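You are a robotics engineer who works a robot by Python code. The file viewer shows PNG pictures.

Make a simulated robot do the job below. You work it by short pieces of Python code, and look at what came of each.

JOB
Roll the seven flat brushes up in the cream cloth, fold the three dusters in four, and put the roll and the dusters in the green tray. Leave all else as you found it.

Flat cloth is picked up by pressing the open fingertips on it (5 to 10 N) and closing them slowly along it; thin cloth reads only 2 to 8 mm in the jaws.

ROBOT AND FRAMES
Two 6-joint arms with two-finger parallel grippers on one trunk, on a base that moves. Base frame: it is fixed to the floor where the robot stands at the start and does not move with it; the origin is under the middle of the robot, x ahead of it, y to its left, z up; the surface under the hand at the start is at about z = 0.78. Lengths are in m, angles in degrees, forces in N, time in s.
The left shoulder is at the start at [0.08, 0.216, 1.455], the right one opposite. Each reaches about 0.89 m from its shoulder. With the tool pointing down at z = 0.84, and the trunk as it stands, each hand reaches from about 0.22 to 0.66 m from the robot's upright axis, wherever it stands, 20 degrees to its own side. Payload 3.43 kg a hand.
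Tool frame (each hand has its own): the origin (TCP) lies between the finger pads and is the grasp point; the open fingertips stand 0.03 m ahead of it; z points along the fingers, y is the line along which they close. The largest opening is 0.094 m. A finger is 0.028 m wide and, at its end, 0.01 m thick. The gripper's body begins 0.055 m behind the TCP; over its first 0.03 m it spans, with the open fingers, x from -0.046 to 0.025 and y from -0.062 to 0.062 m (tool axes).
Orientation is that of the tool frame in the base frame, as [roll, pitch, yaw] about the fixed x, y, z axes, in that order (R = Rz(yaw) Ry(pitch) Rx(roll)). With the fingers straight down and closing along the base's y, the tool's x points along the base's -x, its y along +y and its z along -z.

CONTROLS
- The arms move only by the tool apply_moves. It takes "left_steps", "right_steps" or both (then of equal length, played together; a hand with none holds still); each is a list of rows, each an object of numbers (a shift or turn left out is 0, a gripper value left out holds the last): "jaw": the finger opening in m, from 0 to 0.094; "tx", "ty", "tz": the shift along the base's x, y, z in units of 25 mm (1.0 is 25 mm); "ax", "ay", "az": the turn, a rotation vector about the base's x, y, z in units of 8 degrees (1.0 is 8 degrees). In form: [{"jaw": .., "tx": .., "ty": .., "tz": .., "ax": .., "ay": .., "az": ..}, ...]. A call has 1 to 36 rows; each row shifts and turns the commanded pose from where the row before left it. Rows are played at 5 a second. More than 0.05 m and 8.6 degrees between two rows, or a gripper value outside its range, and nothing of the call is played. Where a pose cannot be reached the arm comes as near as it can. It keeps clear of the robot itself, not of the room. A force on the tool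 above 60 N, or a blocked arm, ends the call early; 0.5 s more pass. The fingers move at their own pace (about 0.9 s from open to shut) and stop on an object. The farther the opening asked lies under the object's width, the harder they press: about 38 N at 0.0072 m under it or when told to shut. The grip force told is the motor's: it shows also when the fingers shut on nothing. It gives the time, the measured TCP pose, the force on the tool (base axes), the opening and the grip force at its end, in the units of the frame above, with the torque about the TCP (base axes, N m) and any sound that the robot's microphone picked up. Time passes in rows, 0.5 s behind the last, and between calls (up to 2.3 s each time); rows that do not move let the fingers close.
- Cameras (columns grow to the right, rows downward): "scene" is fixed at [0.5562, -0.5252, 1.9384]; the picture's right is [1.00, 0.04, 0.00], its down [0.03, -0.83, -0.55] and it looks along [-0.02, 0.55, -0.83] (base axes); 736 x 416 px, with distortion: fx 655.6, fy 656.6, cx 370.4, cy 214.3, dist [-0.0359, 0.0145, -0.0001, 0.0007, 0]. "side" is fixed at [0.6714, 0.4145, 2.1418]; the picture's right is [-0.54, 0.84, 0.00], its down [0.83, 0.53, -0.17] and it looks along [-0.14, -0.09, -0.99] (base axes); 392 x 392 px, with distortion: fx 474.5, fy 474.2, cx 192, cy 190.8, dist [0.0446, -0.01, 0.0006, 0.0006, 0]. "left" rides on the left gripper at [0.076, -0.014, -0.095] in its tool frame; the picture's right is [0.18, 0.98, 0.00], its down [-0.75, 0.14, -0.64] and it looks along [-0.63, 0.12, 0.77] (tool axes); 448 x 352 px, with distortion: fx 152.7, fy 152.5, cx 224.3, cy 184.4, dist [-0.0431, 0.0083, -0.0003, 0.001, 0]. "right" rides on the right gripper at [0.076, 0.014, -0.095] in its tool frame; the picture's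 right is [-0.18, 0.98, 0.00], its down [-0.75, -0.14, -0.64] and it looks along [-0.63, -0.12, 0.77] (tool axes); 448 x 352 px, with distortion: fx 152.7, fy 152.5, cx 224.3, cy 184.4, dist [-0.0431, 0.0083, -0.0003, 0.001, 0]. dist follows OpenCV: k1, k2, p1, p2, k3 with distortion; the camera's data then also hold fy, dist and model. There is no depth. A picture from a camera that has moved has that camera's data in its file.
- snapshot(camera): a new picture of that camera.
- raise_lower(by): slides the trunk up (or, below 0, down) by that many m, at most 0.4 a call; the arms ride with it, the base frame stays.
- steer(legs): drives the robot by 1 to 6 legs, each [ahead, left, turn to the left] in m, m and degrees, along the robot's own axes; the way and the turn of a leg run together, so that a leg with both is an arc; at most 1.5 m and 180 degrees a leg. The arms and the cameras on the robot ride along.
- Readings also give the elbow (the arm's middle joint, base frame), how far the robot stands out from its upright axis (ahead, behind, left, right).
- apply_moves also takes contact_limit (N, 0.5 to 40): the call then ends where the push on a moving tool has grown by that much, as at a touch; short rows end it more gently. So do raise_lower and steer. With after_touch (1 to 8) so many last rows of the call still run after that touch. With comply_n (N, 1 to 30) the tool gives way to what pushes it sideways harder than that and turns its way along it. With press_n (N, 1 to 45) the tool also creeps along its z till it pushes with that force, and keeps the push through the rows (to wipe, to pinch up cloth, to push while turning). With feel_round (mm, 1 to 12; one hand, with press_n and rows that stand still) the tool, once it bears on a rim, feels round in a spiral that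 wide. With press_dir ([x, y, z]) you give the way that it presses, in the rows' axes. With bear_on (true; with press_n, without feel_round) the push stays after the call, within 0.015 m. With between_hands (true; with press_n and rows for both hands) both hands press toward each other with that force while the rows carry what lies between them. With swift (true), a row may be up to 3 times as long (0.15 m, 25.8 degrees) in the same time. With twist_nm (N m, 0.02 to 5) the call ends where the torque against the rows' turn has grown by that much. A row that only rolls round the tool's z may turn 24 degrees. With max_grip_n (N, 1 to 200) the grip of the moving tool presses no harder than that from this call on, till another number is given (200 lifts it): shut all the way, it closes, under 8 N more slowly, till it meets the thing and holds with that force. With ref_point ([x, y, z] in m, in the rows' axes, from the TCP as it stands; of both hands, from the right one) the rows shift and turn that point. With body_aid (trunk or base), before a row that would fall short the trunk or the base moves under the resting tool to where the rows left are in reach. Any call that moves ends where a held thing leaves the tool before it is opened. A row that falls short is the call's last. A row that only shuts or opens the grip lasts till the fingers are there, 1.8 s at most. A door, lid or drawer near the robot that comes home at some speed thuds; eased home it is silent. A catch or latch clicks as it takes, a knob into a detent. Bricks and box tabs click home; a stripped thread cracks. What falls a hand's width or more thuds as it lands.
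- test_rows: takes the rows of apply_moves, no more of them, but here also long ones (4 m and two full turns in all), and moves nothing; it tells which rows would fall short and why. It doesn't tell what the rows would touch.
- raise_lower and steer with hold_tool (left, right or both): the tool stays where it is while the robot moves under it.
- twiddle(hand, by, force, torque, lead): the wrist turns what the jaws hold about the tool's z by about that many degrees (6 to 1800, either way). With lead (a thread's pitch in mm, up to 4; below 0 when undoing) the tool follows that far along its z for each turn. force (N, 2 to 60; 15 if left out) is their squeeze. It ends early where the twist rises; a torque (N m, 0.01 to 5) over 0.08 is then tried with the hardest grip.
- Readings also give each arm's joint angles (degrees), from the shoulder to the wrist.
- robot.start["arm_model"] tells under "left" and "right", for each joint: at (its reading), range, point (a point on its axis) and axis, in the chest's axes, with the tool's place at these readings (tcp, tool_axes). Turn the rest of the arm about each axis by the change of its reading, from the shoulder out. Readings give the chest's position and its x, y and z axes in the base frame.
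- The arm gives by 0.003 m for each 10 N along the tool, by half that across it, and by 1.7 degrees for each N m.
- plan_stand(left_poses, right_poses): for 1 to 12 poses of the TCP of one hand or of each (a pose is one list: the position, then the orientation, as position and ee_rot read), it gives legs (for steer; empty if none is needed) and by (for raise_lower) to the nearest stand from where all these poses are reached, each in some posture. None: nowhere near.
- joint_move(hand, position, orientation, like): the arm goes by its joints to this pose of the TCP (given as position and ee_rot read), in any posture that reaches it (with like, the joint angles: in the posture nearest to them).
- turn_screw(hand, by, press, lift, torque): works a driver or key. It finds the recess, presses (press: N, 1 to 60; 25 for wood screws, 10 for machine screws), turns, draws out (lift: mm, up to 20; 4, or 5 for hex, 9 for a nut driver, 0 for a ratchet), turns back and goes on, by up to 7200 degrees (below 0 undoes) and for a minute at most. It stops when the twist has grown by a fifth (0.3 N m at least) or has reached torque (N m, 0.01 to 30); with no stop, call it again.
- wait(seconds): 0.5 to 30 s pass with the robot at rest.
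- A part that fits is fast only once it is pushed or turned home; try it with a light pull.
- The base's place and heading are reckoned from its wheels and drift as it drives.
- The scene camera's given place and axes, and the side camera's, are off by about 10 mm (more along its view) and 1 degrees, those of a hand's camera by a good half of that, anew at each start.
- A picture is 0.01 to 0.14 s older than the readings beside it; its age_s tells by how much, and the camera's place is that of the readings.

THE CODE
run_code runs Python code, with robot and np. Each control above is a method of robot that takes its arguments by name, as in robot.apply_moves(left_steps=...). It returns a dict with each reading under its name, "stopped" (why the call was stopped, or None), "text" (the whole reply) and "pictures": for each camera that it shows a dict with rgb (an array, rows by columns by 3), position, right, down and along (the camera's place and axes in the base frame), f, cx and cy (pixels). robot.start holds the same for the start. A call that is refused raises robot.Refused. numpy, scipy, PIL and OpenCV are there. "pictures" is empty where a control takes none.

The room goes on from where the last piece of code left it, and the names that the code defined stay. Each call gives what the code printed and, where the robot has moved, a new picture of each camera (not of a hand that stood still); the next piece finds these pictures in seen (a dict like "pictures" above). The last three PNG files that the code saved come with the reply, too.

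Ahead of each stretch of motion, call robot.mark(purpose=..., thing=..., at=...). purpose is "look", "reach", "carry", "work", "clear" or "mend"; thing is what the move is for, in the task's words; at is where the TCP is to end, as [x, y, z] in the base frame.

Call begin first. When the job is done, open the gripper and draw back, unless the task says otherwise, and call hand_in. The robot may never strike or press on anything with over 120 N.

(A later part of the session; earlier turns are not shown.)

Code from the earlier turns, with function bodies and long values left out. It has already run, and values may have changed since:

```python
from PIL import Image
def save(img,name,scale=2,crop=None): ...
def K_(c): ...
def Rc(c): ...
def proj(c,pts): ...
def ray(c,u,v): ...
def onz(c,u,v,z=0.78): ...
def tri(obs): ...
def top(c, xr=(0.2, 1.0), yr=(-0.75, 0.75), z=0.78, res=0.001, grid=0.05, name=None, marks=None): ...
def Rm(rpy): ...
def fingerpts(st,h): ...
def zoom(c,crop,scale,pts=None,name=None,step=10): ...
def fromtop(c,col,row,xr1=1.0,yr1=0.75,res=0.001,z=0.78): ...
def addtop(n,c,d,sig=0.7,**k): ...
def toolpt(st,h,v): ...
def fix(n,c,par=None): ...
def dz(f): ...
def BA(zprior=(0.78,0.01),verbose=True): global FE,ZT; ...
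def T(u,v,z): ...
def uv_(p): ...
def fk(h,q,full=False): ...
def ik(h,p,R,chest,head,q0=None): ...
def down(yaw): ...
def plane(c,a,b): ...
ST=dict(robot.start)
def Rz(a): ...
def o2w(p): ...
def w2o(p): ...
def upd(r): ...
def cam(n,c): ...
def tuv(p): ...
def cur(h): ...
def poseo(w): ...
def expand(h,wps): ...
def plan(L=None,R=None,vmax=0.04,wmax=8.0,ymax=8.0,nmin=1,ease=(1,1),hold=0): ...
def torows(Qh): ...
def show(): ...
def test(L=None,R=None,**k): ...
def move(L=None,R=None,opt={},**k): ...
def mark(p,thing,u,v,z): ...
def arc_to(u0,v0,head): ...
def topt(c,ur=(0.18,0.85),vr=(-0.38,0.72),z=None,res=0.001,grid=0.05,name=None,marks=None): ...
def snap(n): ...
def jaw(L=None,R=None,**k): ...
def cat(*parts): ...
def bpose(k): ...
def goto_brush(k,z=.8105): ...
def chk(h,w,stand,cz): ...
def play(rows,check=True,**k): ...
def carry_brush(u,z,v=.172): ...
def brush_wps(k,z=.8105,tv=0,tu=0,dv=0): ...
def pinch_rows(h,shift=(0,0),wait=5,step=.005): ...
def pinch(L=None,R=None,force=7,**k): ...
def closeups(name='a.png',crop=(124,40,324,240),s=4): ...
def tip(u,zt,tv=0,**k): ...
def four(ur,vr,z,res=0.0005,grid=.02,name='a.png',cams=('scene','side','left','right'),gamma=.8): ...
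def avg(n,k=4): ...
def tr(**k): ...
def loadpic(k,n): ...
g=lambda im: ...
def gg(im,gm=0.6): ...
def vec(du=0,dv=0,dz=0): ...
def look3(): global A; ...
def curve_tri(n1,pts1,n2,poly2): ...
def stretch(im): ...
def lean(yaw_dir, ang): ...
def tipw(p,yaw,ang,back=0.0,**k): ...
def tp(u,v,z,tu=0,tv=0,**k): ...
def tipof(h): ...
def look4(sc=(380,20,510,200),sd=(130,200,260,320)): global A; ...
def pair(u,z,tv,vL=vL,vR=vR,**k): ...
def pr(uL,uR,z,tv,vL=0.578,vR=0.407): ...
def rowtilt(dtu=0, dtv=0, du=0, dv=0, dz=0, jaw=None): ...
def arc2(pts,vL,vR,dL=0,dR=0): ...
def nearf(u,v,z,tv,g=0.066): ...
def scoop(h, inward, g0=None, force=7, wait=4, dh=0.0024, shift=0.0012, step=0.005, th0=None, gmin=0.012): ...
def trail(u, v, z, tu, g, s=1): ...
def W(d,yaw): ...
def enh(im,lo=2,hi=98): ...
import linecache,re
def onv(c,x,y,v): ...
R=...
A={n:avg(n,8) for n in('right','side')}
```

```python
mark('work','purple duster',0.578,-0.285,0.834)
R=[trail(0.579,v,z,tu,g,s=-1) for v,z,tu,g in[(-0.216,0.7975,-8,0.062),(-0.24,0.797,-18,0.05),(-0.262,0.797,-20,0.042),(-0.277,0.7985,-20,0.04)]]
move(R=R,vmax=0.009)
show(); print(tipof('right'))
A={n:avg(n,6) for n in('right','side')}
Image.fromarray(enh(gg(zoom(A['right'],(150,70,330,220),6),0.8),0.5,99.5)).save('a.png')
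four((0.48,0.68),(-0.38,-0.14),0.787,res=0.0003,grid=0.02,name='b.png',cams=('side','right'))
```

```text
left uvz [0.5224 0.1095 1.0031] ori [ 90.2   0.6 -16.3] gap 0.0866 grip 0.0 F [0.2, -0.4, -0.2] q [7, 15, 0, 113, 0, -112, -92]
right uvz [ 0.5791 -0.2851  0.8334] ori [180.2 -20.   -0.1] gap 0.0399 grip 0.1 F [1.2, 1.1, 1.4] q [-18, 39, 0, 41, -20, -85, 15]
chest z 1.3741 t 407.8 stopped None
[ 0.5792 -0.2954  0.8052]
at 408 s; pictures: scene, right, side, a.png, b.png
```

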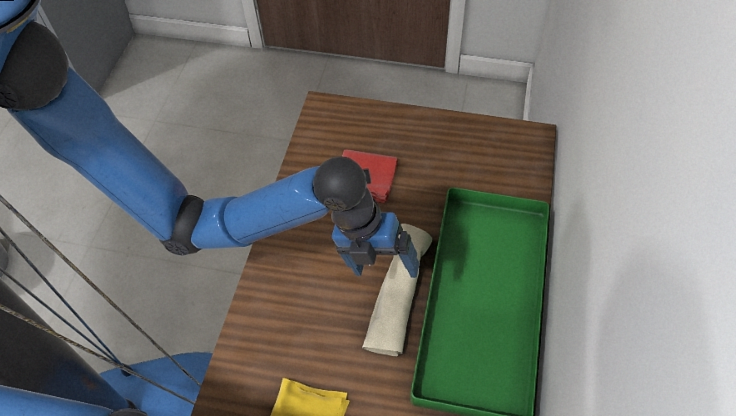

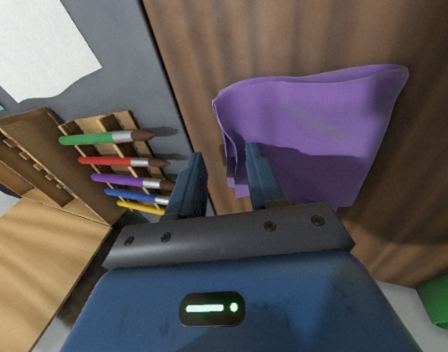

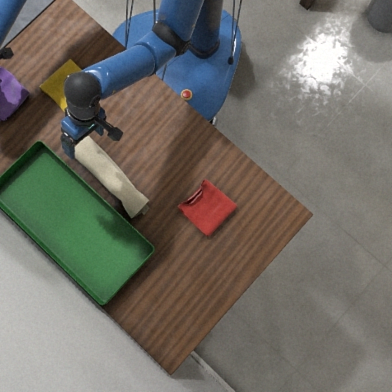

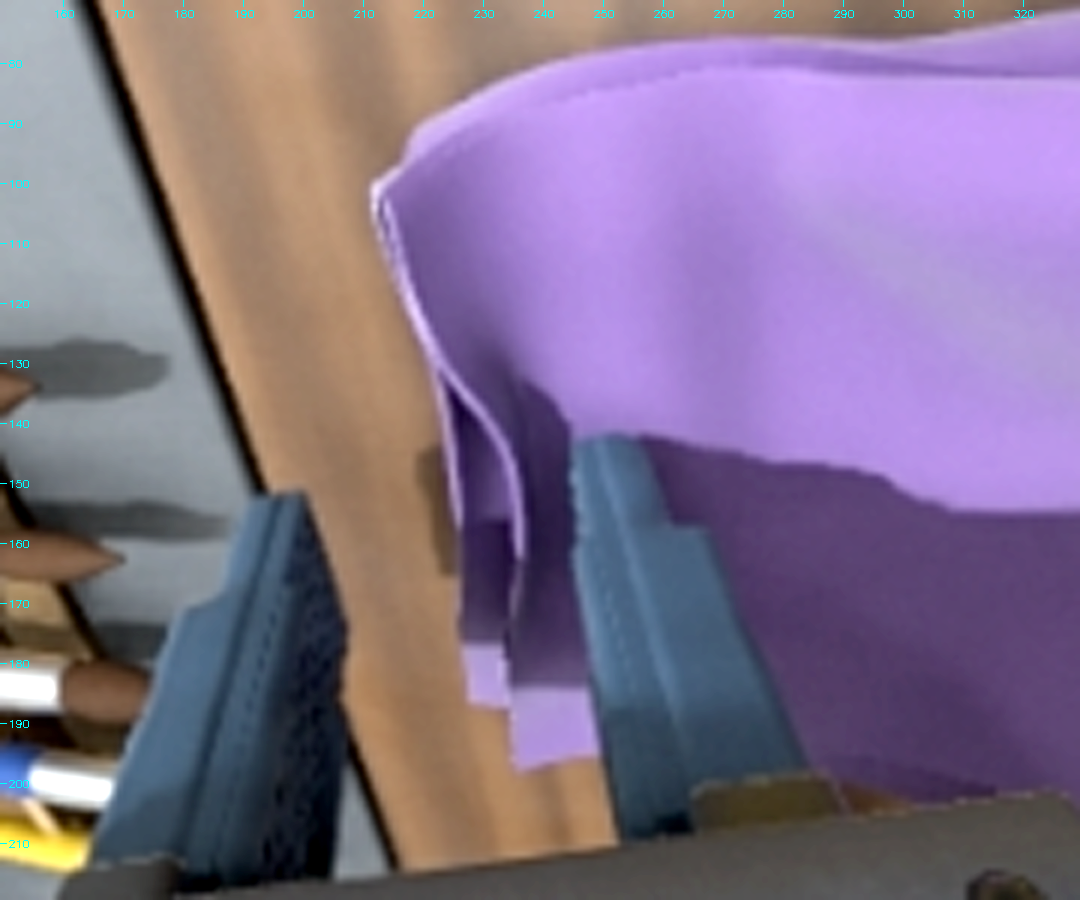

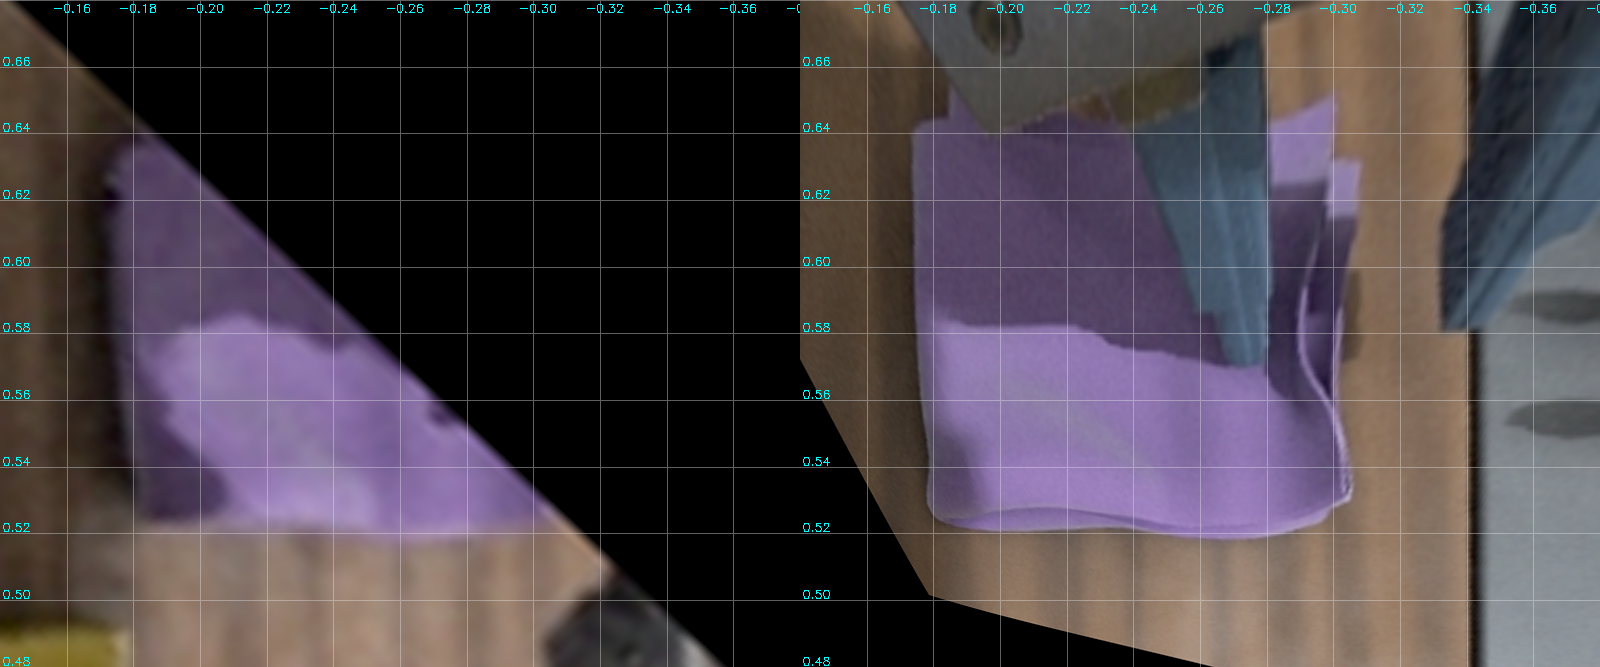

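```python
mark('work','purple duster',0.579,-0.31,0.83)
R=[trail(0.579,v,z,tu,g,s=-1) for v,z,tu,g in[(-0.291,0.7965,-17,0.032),(-0.303,0.793,-13,0.024)]]
move(R=R,vmax=0.008)
mark('clear','purple duster',0.53,-0.22,0.97)
R=[tp(0.579,-0.312,0.825,-8,0,jaw=0.03),tp(0.56,-0.28,0.885,0,-4,jaw=0.055,yaw=210),tp(0.52,-0.22,0.93,0,-10,jaw=0.09,yaw=266)]
move(R=R,vmax=0.035)
show(); print(tipof('right'))
A={n:avg(n,6) for n in('right','side')}
four((0.48,0.68),(-0.36,-0.12),0.787,res=0.0003,grid=0.02,name='a.png',cams=('side','right'))
Image.fromarray(enh(gg(zoom(A['right'],(130,40,300,200),6),0.8),0.5,99.5)).save('b.png')
```

```text
left uvz [0.5221 0.1097 1.0034] ori [ 90.2   0.6 -16.3] gap 0.0866 grip 0.1 F [-0.1, 0.0, 0.2] q [7, 15, 0, 113, 0, -112, -92]
right uvz [ 0.5145 -0.2204  0.9592] ori [266.   0. -10.] gap 0.0882 grip 0.1 F [1.3, -1.5, 1.3] q [-20, 21, 0, 96, -3, -107, -72]
chest z 1.3741 t 412.3 stopped None
[ 0.5197 -0.2203  0.9297]
at 412 s; pictures: scene, right, side, a.png, b.png
```

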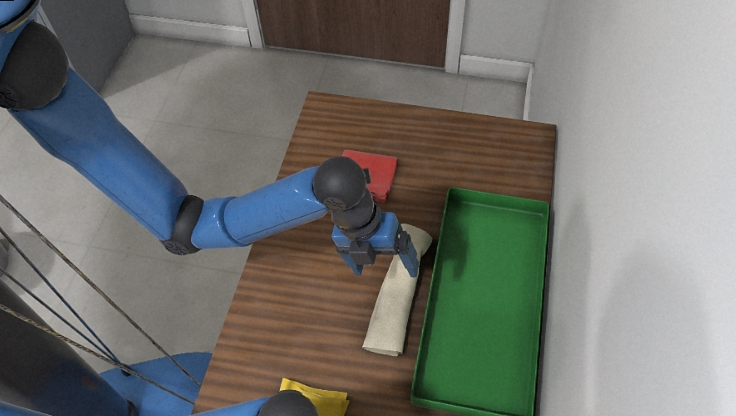

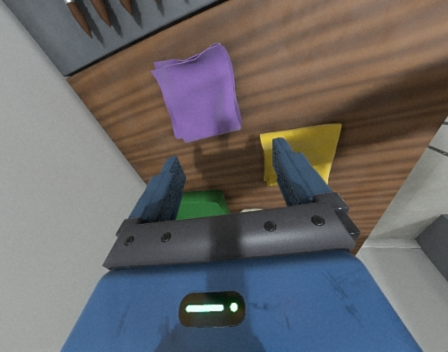

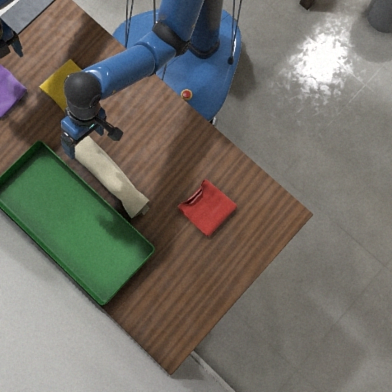

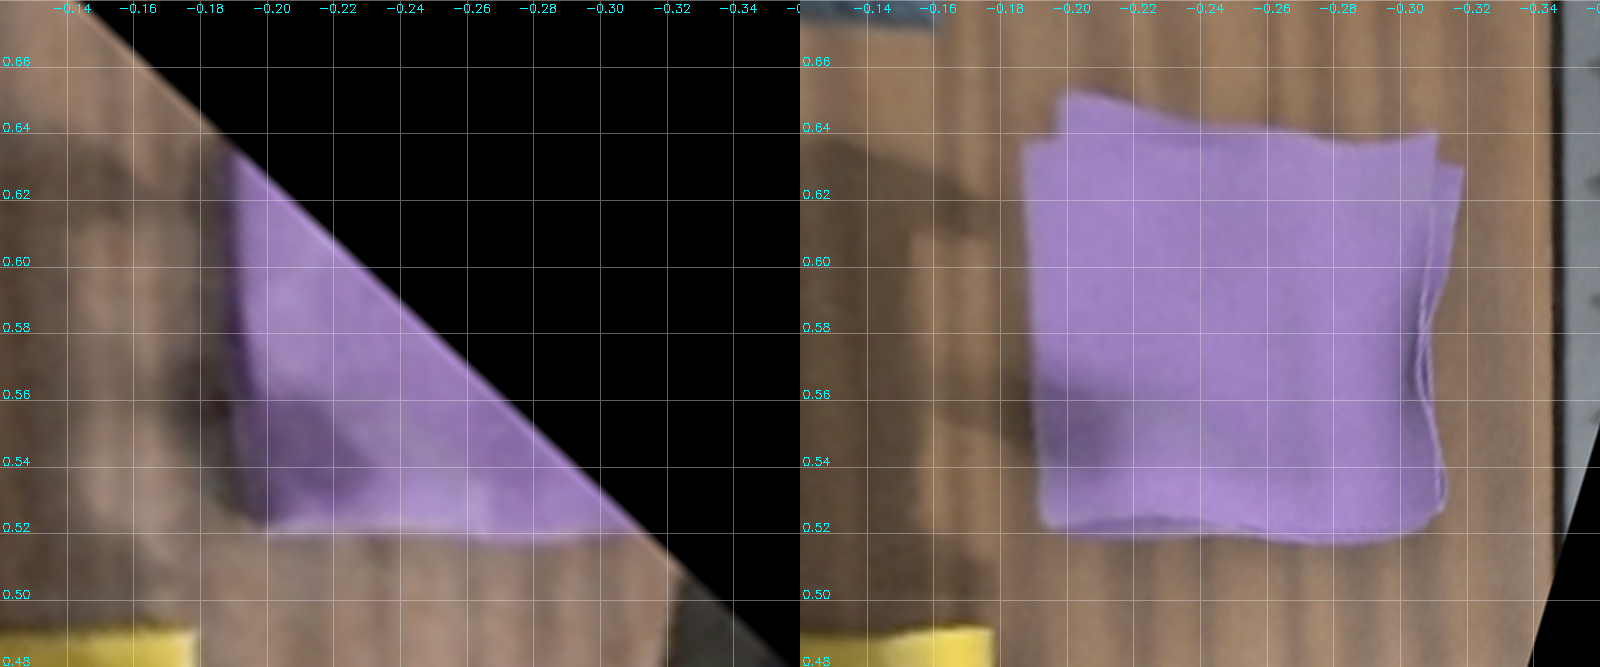

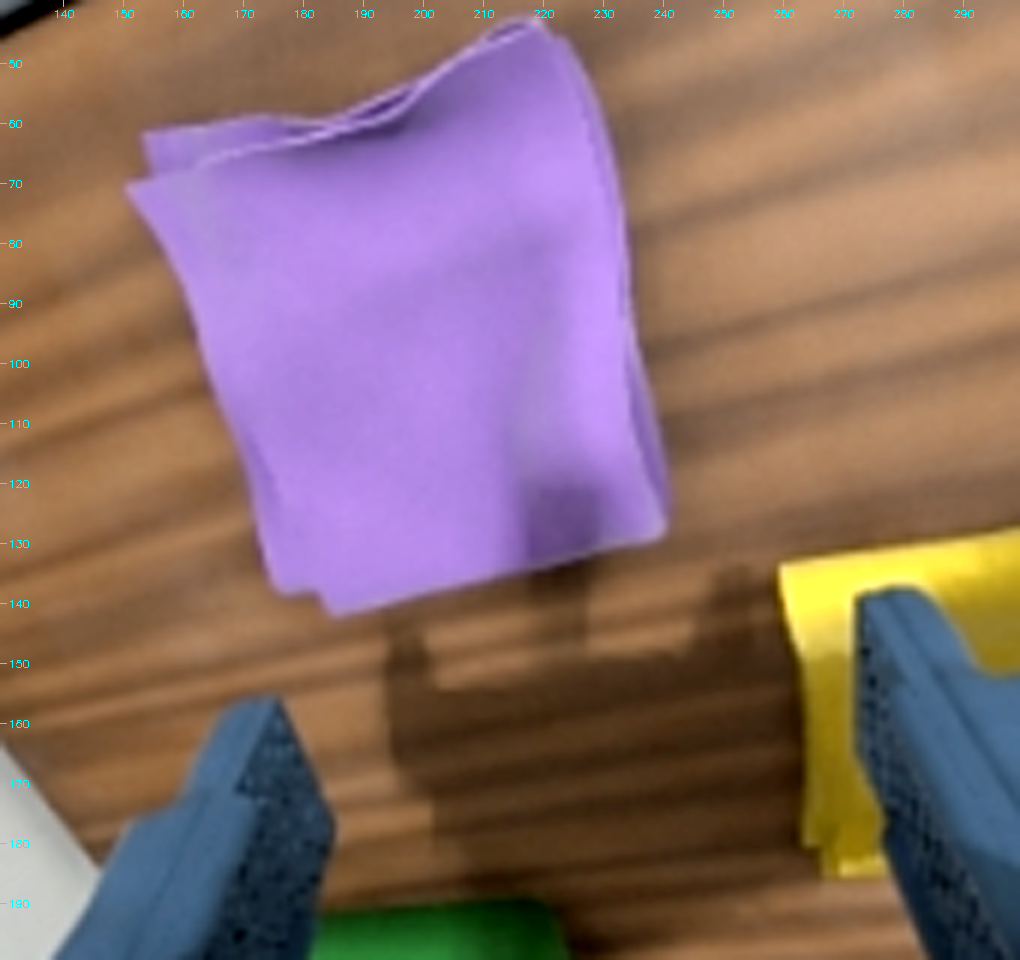

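```python
for st in[(0.03,0.175,-10),(0.05,0.175,-10)]:
    print('stand',st)
    for nm,h,w,yaw in[('roll pick','left',tp(0.54,0.234,0.782,0,-3),90),('roll lift','left',tp(0.57,0.234,0.87,0,-12),90),('roll place','left',tp(0.763,0.24,0.788,0,-12),90),('roll rise','left',tp(0.75,0.24,0.87,0,-12),90),
                      ('purple pick','right',tp(0.58,-0.21,0.782,-6,0),180),('purple hang','right',tp(0.67,0.0,0.93,0,0),180),('purple end','right',tp(0.67,0.06,0.80,-25,0),180),
                      ('yellow pick','right',tp(0.43,-0.15,0.782,6,0),180),('yellow hang','right',tp(0.45,-0.12,0.91,0,0),180),('mid end','right',tp(0.67,0.15,0.80,25,0),180),('mid hang','right',tp(0.67,0.25,0.88,0,0),180)]:
        print(' ',nm,[chk(h,W(w,yaw),st,cz)[:2] for cz in(1.28,1.34,1.42)])
A={n:avg(n,6) for n in('scene','side')}
Image.fromarray(np.hstack([topt(A[n],ur=(0.46,0.86),vr=(-0.08,0.46),res=0.0007,z=0.821,grid=0.02) for n in('scene','side')])).save('a.png')
```

```text
stand (0.03, 0.175, -10)
  roll pick [([-21, 16, 0, 94, -1, -107, -70], 0.0), ([-21, 15, 0, 85, -1, -97, -70], 0.0), ([-21, 16, 0, 69, -1, -82, -69], 0.0)]
  roll lift [([-21, 20, 0, 105, -5, -113, -71], 0.0), ([-21, 16, 0, 98, -4, -103, -71], 0.0), ([-21, 14, 0, 87, -4, -90, -70], 0.0)]
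  roll place [([-14, 53, 0, 30, -3, -72, -75], 0.0), ([-14, 56, 0, 12, -3, -54, -75], 12.8), ([-14, 49, 0, 12, -4, -42, -74], 45.6)]
  roll rise [([-14, 48, 0, 56, -3, -92, -76], 0.0), ([-14, 47, 0, 46, -3, -81, -76], 0.0), ([-14, 56, 0, 12, -3, -56, -74], 3.8)]
  purple pick [([17, 23, 0, 83, -6, -105, -19], 0.0), ([17, 22, 0, 74, -6, -94, -18], 0.0), ([17, 25, 0, 55, -6, -78, -16], 0.0)]
  purple hang [([-4, 40, 0, 80, 0, -115, 4], 21.6), ([-4, 38, 0, 74, 0, -112, 4], 0.0), ([-4, 36, 0, 64, 0, -100, 4], 0.0)]
  purple end [([-20, 44, 0, 48, -24, -99, 17], 0.0), ([-20, 49, 0, 26, -24, -85, 24], 0.0), ([-19, 49, 0, 12, -24, -66, 29], 25.3)]
  yellow pick [([23, 0, 0, 114, 6, -115, -20], 4.4), ([23, -1, 0, 105, 6, -106, -21], 0.0), ([23, -1, 0, 90, 6, -92, -23], 0.0)]
  yellow hang [([13, -1, 0, 134, 0, -115, -13], 61.0), ([13, 0, 0, 125, 0, -115, -13], 32.4), ([13, 1, 0, 112, 0, -112, -13], 0.0)]
  mid end [([-9, 37, 0, 60, 25, -92, 11], 0.0), ([-9, 39, 0, 46, 25, -81, 6], 0.0), ([-10, 48, 0, 12, 29, -57, -5], 10.6)]
  mid hang [([-27, 53, 0, 47, 0, -101, 27], 0.0), ([-27, 54, 0, 36, 0, -89, 27], 0.0), ([-27, 58, 0, 12, 0, -68, 27], 11.8)]
stand (0.05, 0.175, -10)
  roll pick [([-21, 13, 0, 98, -1, -109, -69], 0.0), ([-21, 12, 0, 89, -1, -98, -69], 0.0), ([-21, 12, 0, 74, -1, -84, -68], 0.0)]
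  roll lift [([-22, 17, 0, 109, -5, -114, -71], 0.0), ([-22, 13, 0, 102, -5, -104, -70], 0.0), ([-22, 11, 0, 91, -4, -91, -69], 0.0)]
  roll place [([-14, 46, 0, 44, -3, -78, -75], 0.0), ([-14, 56, 0, 12, -4, -57, -74], 0.1), ([-14, 49, 0, 12, -4, -44, -74], 32.6)]
  roll rise [([-15, 43, 0, 63, -3, -95, -76], 0.0), ([-15, 42, 0, 55, -3, -86, -75], 0.0), ([-15, 46, 0, 34, -3, -68, -74], 0.0)]
  purple pick [([18, 20, 0, 88, -6, -106, -20], 0.0), ([18, 19, 0, 79, -6, -96, -19], 0.0), ([18, 21, 0, 62, -6, -81, -17], 0.0)]
  purple hang [([-4, 35, 0, 87, 0, -115, 4], 31.2), ([-4, 35, 0, 80, 0, -115, 4], 0.0), ([-4, 32, 0, 70, 0, -102, 4], 0.0)]
  purple end [([-20, 39, 0, 56, -24, -103, 16], 0.0), ([-20, 41, 0, 41, -23, -91, 22], 0.0), ([-20, 48, 0, 12, -24, -68, 30], 14.7)]
  yellow pick [([24, -3, 0, 117, 6, -115, -21], 5.5), ([24, -4, 0, 108, 6, -106, -23], 0.0), ([24, -4, 0, 93, 5, -92, -24], 0.0)]
  yellow hang [([14, -4, 0, 137, 0, -115, -14], 61.5), ([14, -4, 0, 128, 0, -115, -14], 33.0), ([14, -2, 0, 115, 0, -113, -14], 0.0)]
  mid end [([-10, 33, 0, 67, 25, -95, 13], 0.0), ([-10, 34, 0, 55, 25, -84, 8], 0.0), ([-10, 44, 0, 20, 28, -62, -3], 0.0)]
  mid hang [([-28, 49, 0, 56, 0, -105, 28], 0.0), ([-28, 48, 0, 47, 0, -95, 28], 0.0), ([-28, 58, 0, 12, 0, -70, 28], 0.9)]
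at 412 s; pictures: a.png
```

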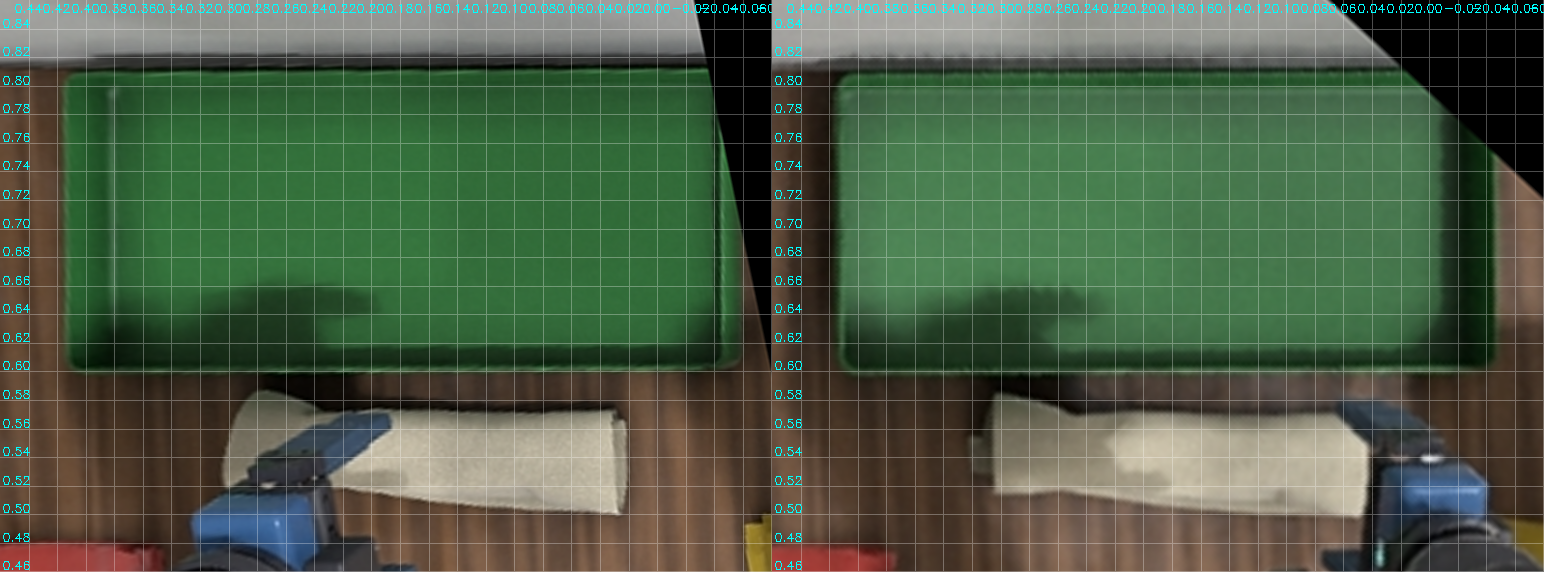

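```python
mark('reach','roll',0.605,0.118,0.89)
legs=arc_to(0.05,0.175,-10); print(legs)
r=upd(robot.steer(legs=legs)); print(r['stopped'])
r=upd(robot.raise_lower(by=-0.07))
show(); print(ST['robot x, y, heading'],tuv(o2w(np.r_[ST['robot x, y, heading'][:2],0])))
A={n:avg(n,4) for n in('scene','side','left','right')}
Image.fromarray(np.vstack([np.hstack([topt(A[n],ur=(0.46,0.86),vr=(-0.10,0.46),res=0.0007,z=0.821,grid=0.05) for n in p]) for p in(('scene','side'),('left','right'))])).save('a.png')
```

```text
[[0.07346649812784807, 0.297786167500623, 4.5]]
None
left uvz [0.5846 0.4475 0.9333] ori [ 94.9   1.7 -15.9] gap 0.0866 grip 0.0 F [0.9, -0.6, -0.1] q [8, 15, 0, 113, 0, -112, -92]
right uvz [0.6043 0.1176 0.8896] ori [270.5   0.8  -9.9] gap 0.0882 grip 0.0 F [-0.2, 0.0, 0.8] q [-20, 22, 0, 95, -3, -107, -72]
chest z 1.3044 t 416.3 stopped None
[0.0756, 0.1602, -10.0] [0.04816332 0.17401895 0.        ]
at 416 s; pictures: scene, right, left, side, a.png
```

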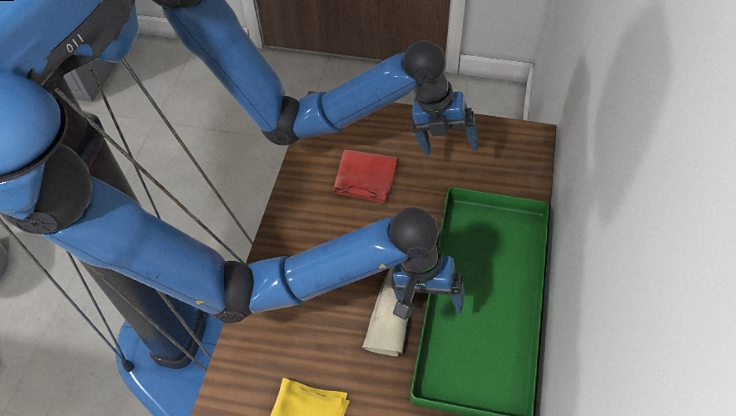

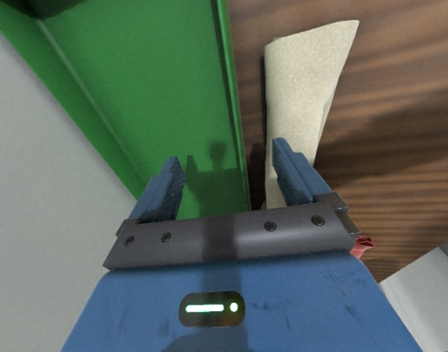

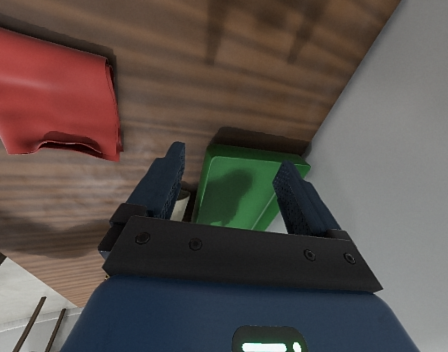

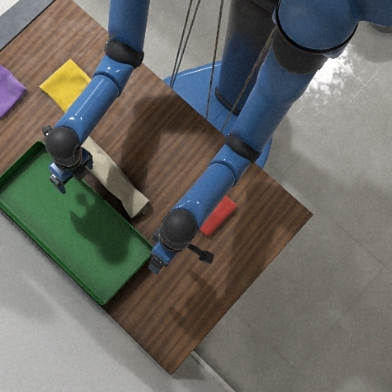

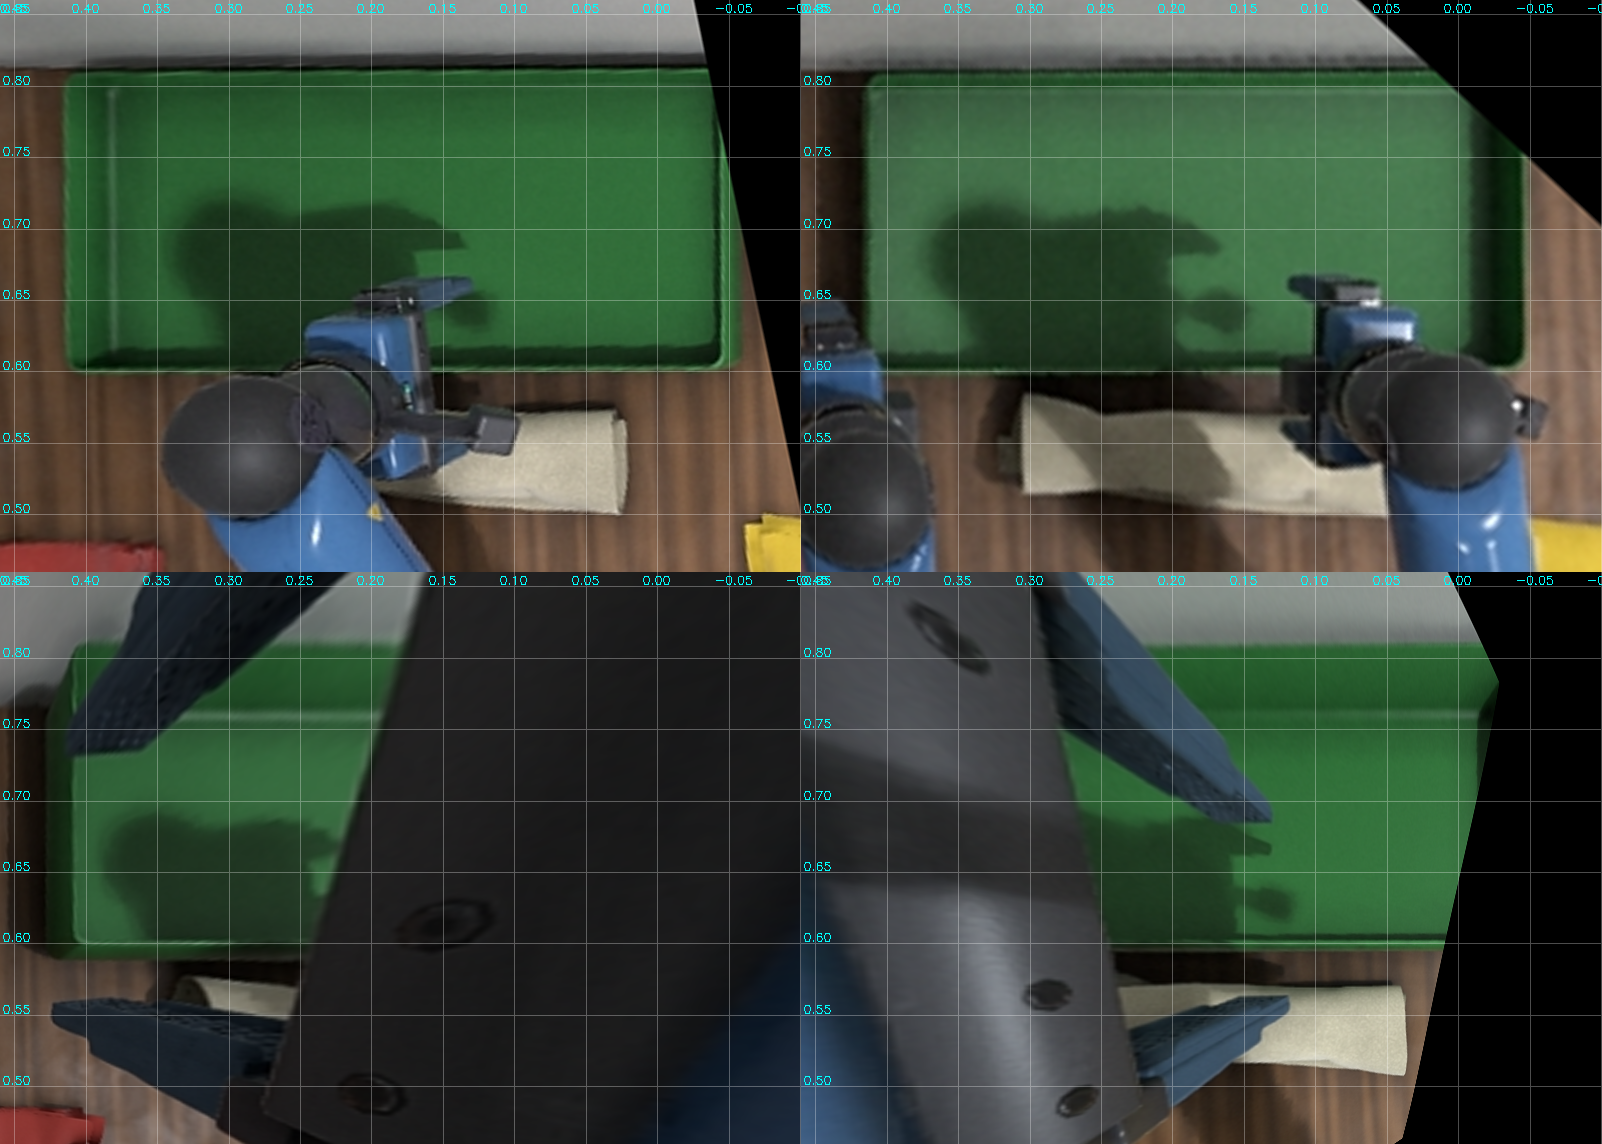

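```python
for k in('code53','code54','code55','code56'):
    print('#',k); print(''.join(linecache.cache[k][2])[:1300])
print(W)
Image.fromarray(np.hstack([gg(zoom(A['side'],(105,170,165,230),10),0.8),gg(zoom(A['left'],(160,175,205,235),10),0.6)])).save('a.png')
Image.fromarray(gg(zoom(A['right'],(230,5,380,215),4),0.9)).save('b.png')
```

```text
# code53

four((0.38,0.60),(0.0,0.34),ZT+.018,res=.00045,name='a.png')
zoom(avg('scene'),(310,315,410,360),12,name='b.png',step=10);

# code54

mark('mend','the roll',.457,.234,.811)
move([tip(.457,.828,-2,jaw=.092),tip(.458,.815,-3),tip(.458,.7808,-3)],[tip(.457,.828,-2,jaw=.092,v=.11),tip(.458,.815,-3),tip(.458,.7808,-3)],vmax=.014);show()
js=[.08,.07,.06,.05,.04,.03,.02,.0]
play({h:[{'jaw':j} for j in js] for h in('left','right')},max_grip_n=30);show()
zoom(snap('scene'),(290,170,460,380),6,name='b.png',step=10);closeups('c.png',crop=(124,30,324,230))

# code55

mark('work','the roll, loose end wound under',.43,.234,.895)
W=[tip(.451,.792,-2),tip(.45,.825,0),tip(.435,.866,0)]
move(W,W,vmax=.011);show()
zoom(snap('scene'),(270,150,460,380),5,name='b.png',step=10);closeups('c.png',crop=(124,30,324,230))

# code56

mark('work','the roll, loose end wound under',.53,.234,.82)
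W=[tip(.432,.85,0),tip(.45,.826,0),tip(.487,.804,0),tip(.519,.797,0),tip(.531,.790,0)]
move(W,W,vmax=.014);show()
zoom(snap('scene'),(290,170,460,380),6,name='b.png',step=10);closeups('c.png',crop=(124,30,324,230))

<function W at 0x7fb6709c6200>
at 416 s; pictures: a.png, b.png
```

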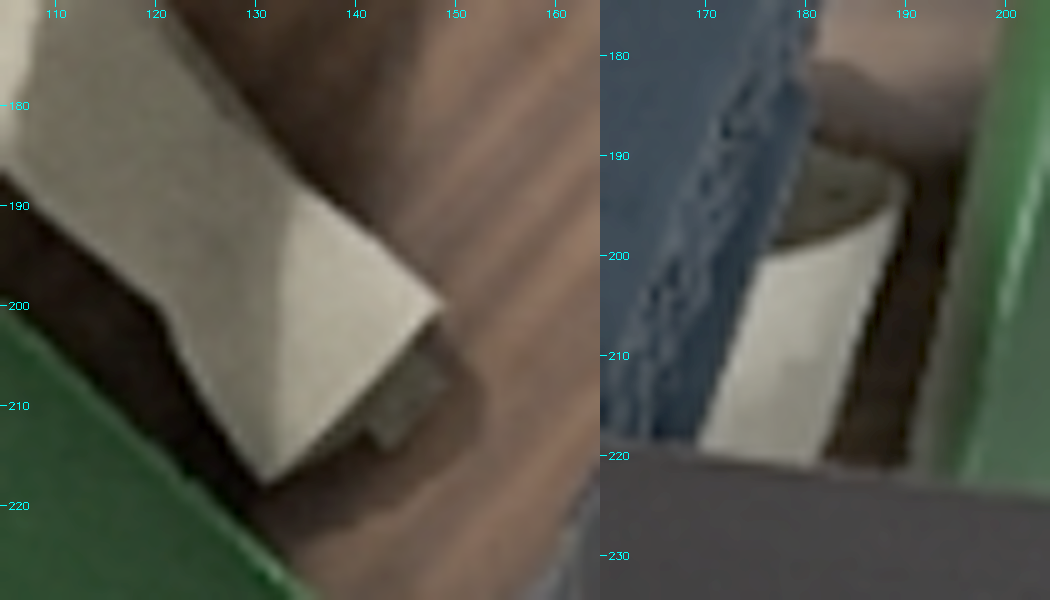

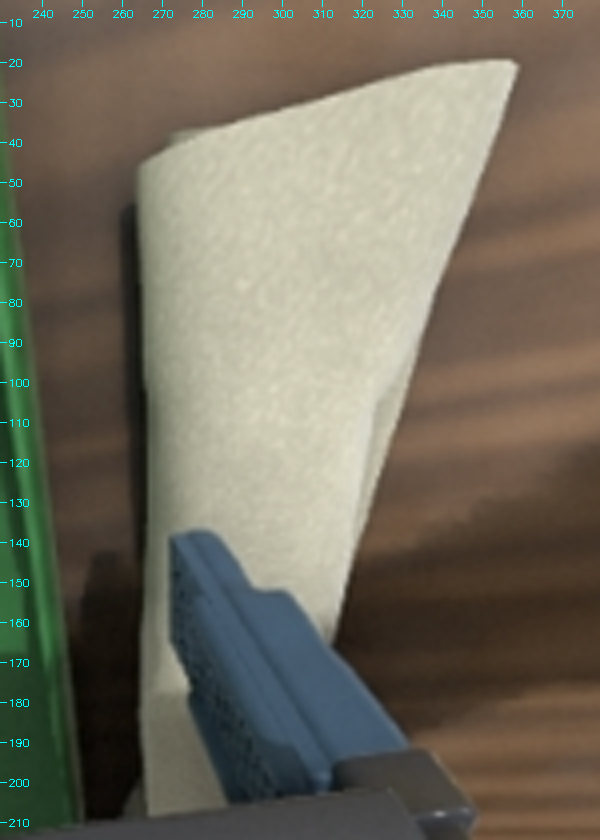

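```python
mark('reach','roll',0.53,0.234,0.86)
L=[tp(0.555,0.32,0.875,0,-12,yaw=91,jaw=0.086),tp(0.534,0.234,0.835,0,-7,yaw=90,jaw=0.086)]
R=[tp(0.56,0.112,0.853,0,-9,yaw=270,jaw=0.088),tp(0.533,0.11,0.835,0,-7,yaw=270,jaw=0.088)]
move(L,R,vmax=0.035)
show(); print(tipof('left'),tipof('right'))
A={n:avg(n,4) for n in('scene','side','left','right')}
Image.fromarray(np.vstack([np.hstack([topt(A[n],ur=(0.46,0.64),vr=(0.0,0.34),res=0.0004,z=z,grid=0.02) for n in ('left','right')]) for z in(0.796,0.821)])).save('a.png')
closeups('b.png',crop=(124,20,324,220))
```

```text
left uvz [0.53   0.2337 0.8648] ori [90.  -0.1 -7. ] gap 0.0866 grip 0.2 F [0.3, -0.7, 0.4] q [-22, 11, 0, 106, -3, -111, -69]
right uvz [0.5284 0.1095 0.8646] ori [270.3   0.   -7.3] gap 0.0882 grip 0.1 F [2.2, -0.1, 0.7] q [-22, 11, 0, 106, -3, -110, -69]
chest z 1.3044 t 418.6 stopped None
[0.5337 0.2337 0.835 ] [0.5323 0.1095 0.8348]
at 419 s; pictures: scene, right, left, side, a.png, b.png
```

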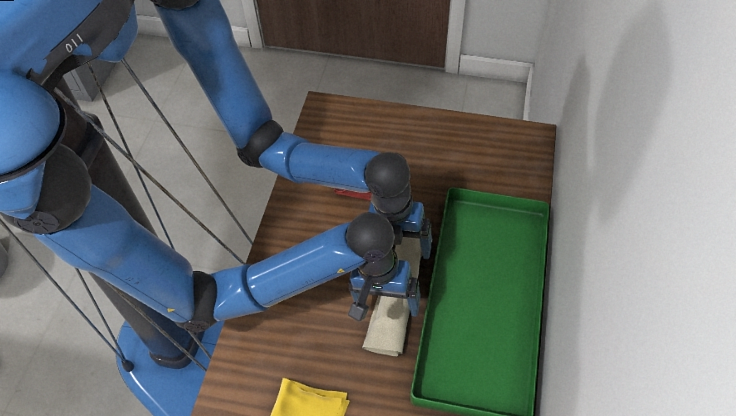

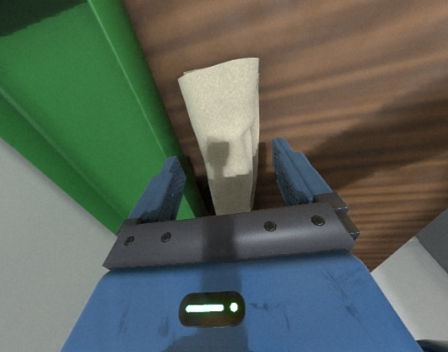

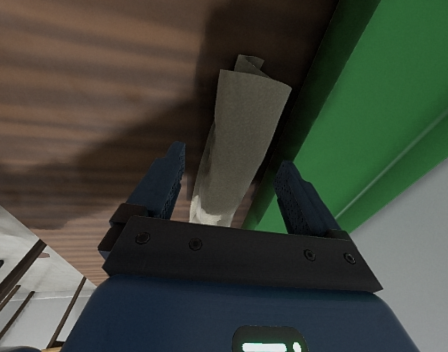

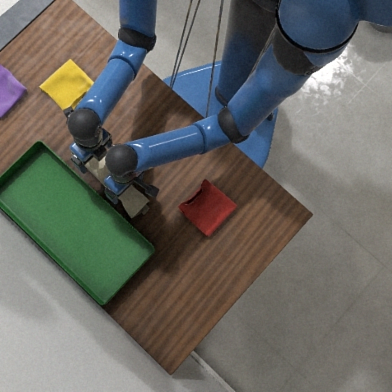

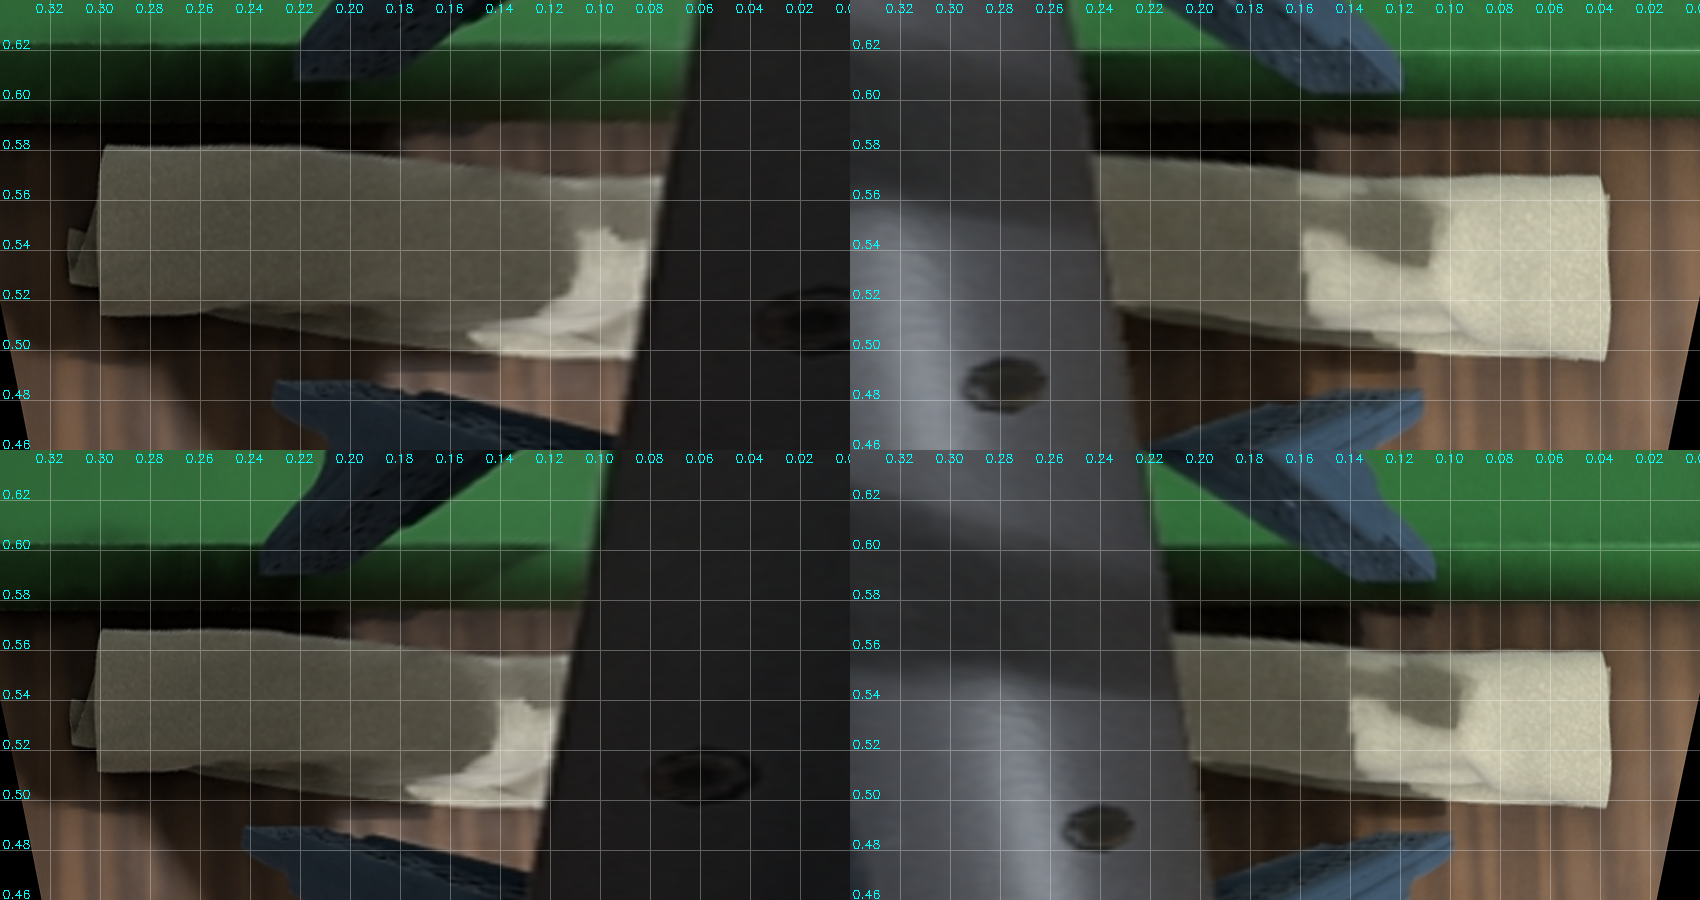

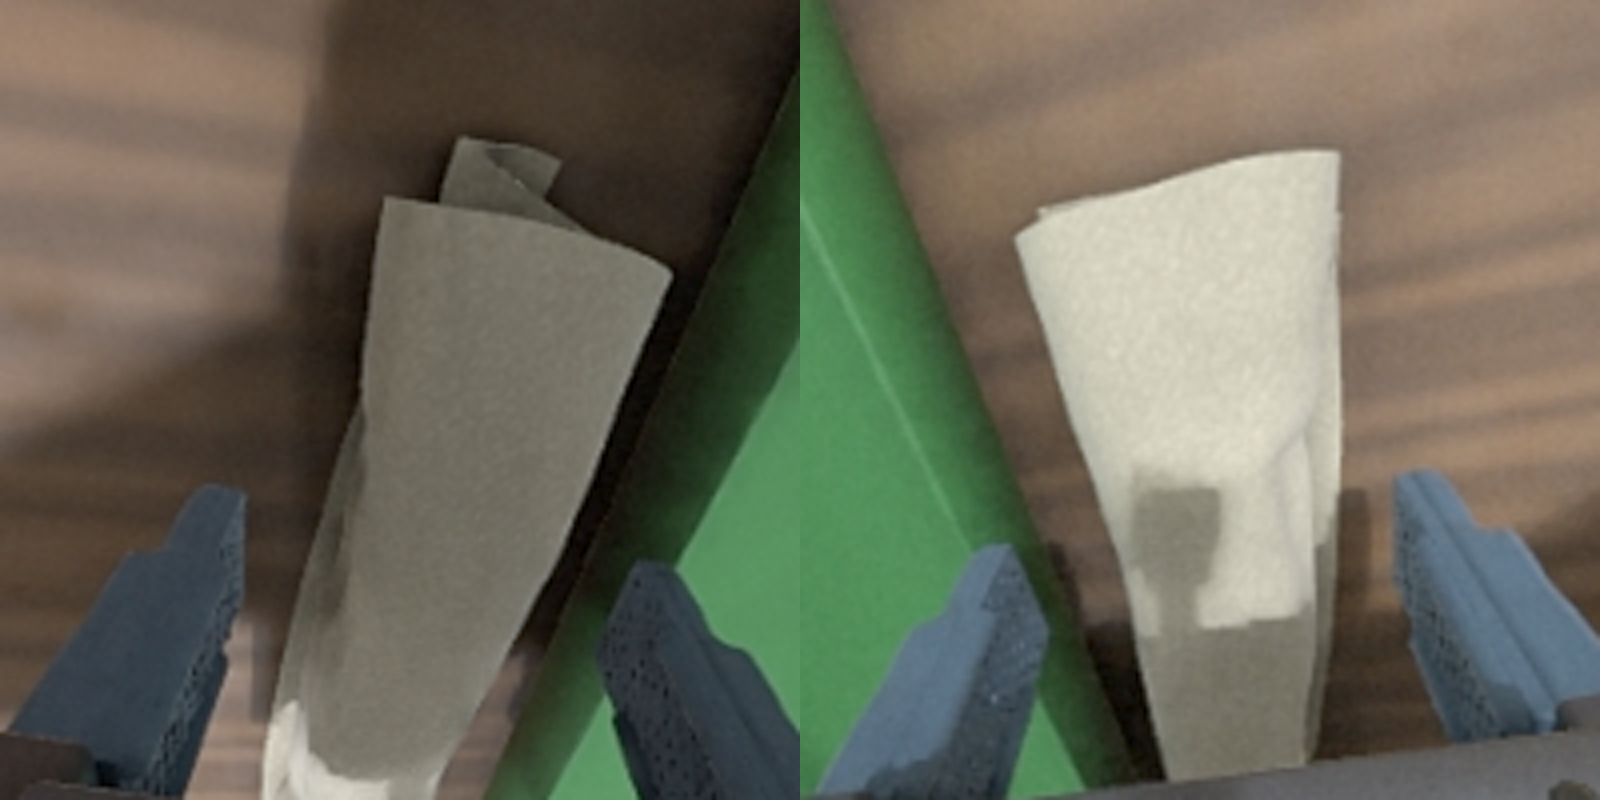

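```python
mark('reach','roll',0.536,0.234,0.812)
L=[tp(0.536,0.234,0.812,0,-5,jaw=0.081),tp(0.5372,0.234,0.7822,0,-2.5,jaw=0.080)]
R=[tp(0.5315,0.11,0.812,0,-5,jaw=0.085),tp(0.5315,0.11,0.7822,0,-2.5,jaw=0.084)]
move(L,R,vmax=0.015,opt=dict(contact_limit=15))
show(); print(tipof('left'),tipof('right'))
if not ST['stopped']:
    js=[.072,.062,.052,.042,.032,.02,.0]
    play({h:[{'jaw':j} for j in js] for h in('left','right')},max_grip_n=30);show()
zoom(snap('scene'),(330,190,470,380),5,name='a.png',step=10);closeups('b.png',crop=(124,20,324,220))
```

```text
left uvz [0.5359 0.234  0.8124] ori [90.1  0.2 -2.7] gap 0.0806 grip 0.1 F [0.6, 0.0, 1.6] q [-21, 12, 0, 95, -1, -105, -69]
right uvz [0.5309 0.1102 0.8121] ori [269.9  -0.2  -2.1] gap 0.0851 grip 0.1 F [0.8, 0.5, 4.3] q [-21, 12, 0, 96, -1, -106, -69]
chest z 1.3044 t 421.2 stopped None
[0.5373 0.2341 0.7824] [0.532  0.1101 0.7821]
left uvz [0.5366 0.2339 0.814 ] ori [90.  -0.1 -2.7] gap 0.0312 grip 29.8 F [1.0, -1.1, 3.1] q [-21, 12, 0, 95, -1, -105, -69]
right uvz [0.5326 0.1099 0.816 ] ori [269.7  -0.1  -2.7] gap 0.03 grip 25.3 F [3.8, -3.2, 5.5] q [-21, 12, 0, 96, -1, -106, -69]
chest z 1.3044 t 425.3 stopped None
at 426 s; pictures: scene, right, left, side, a.png, b.png
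```

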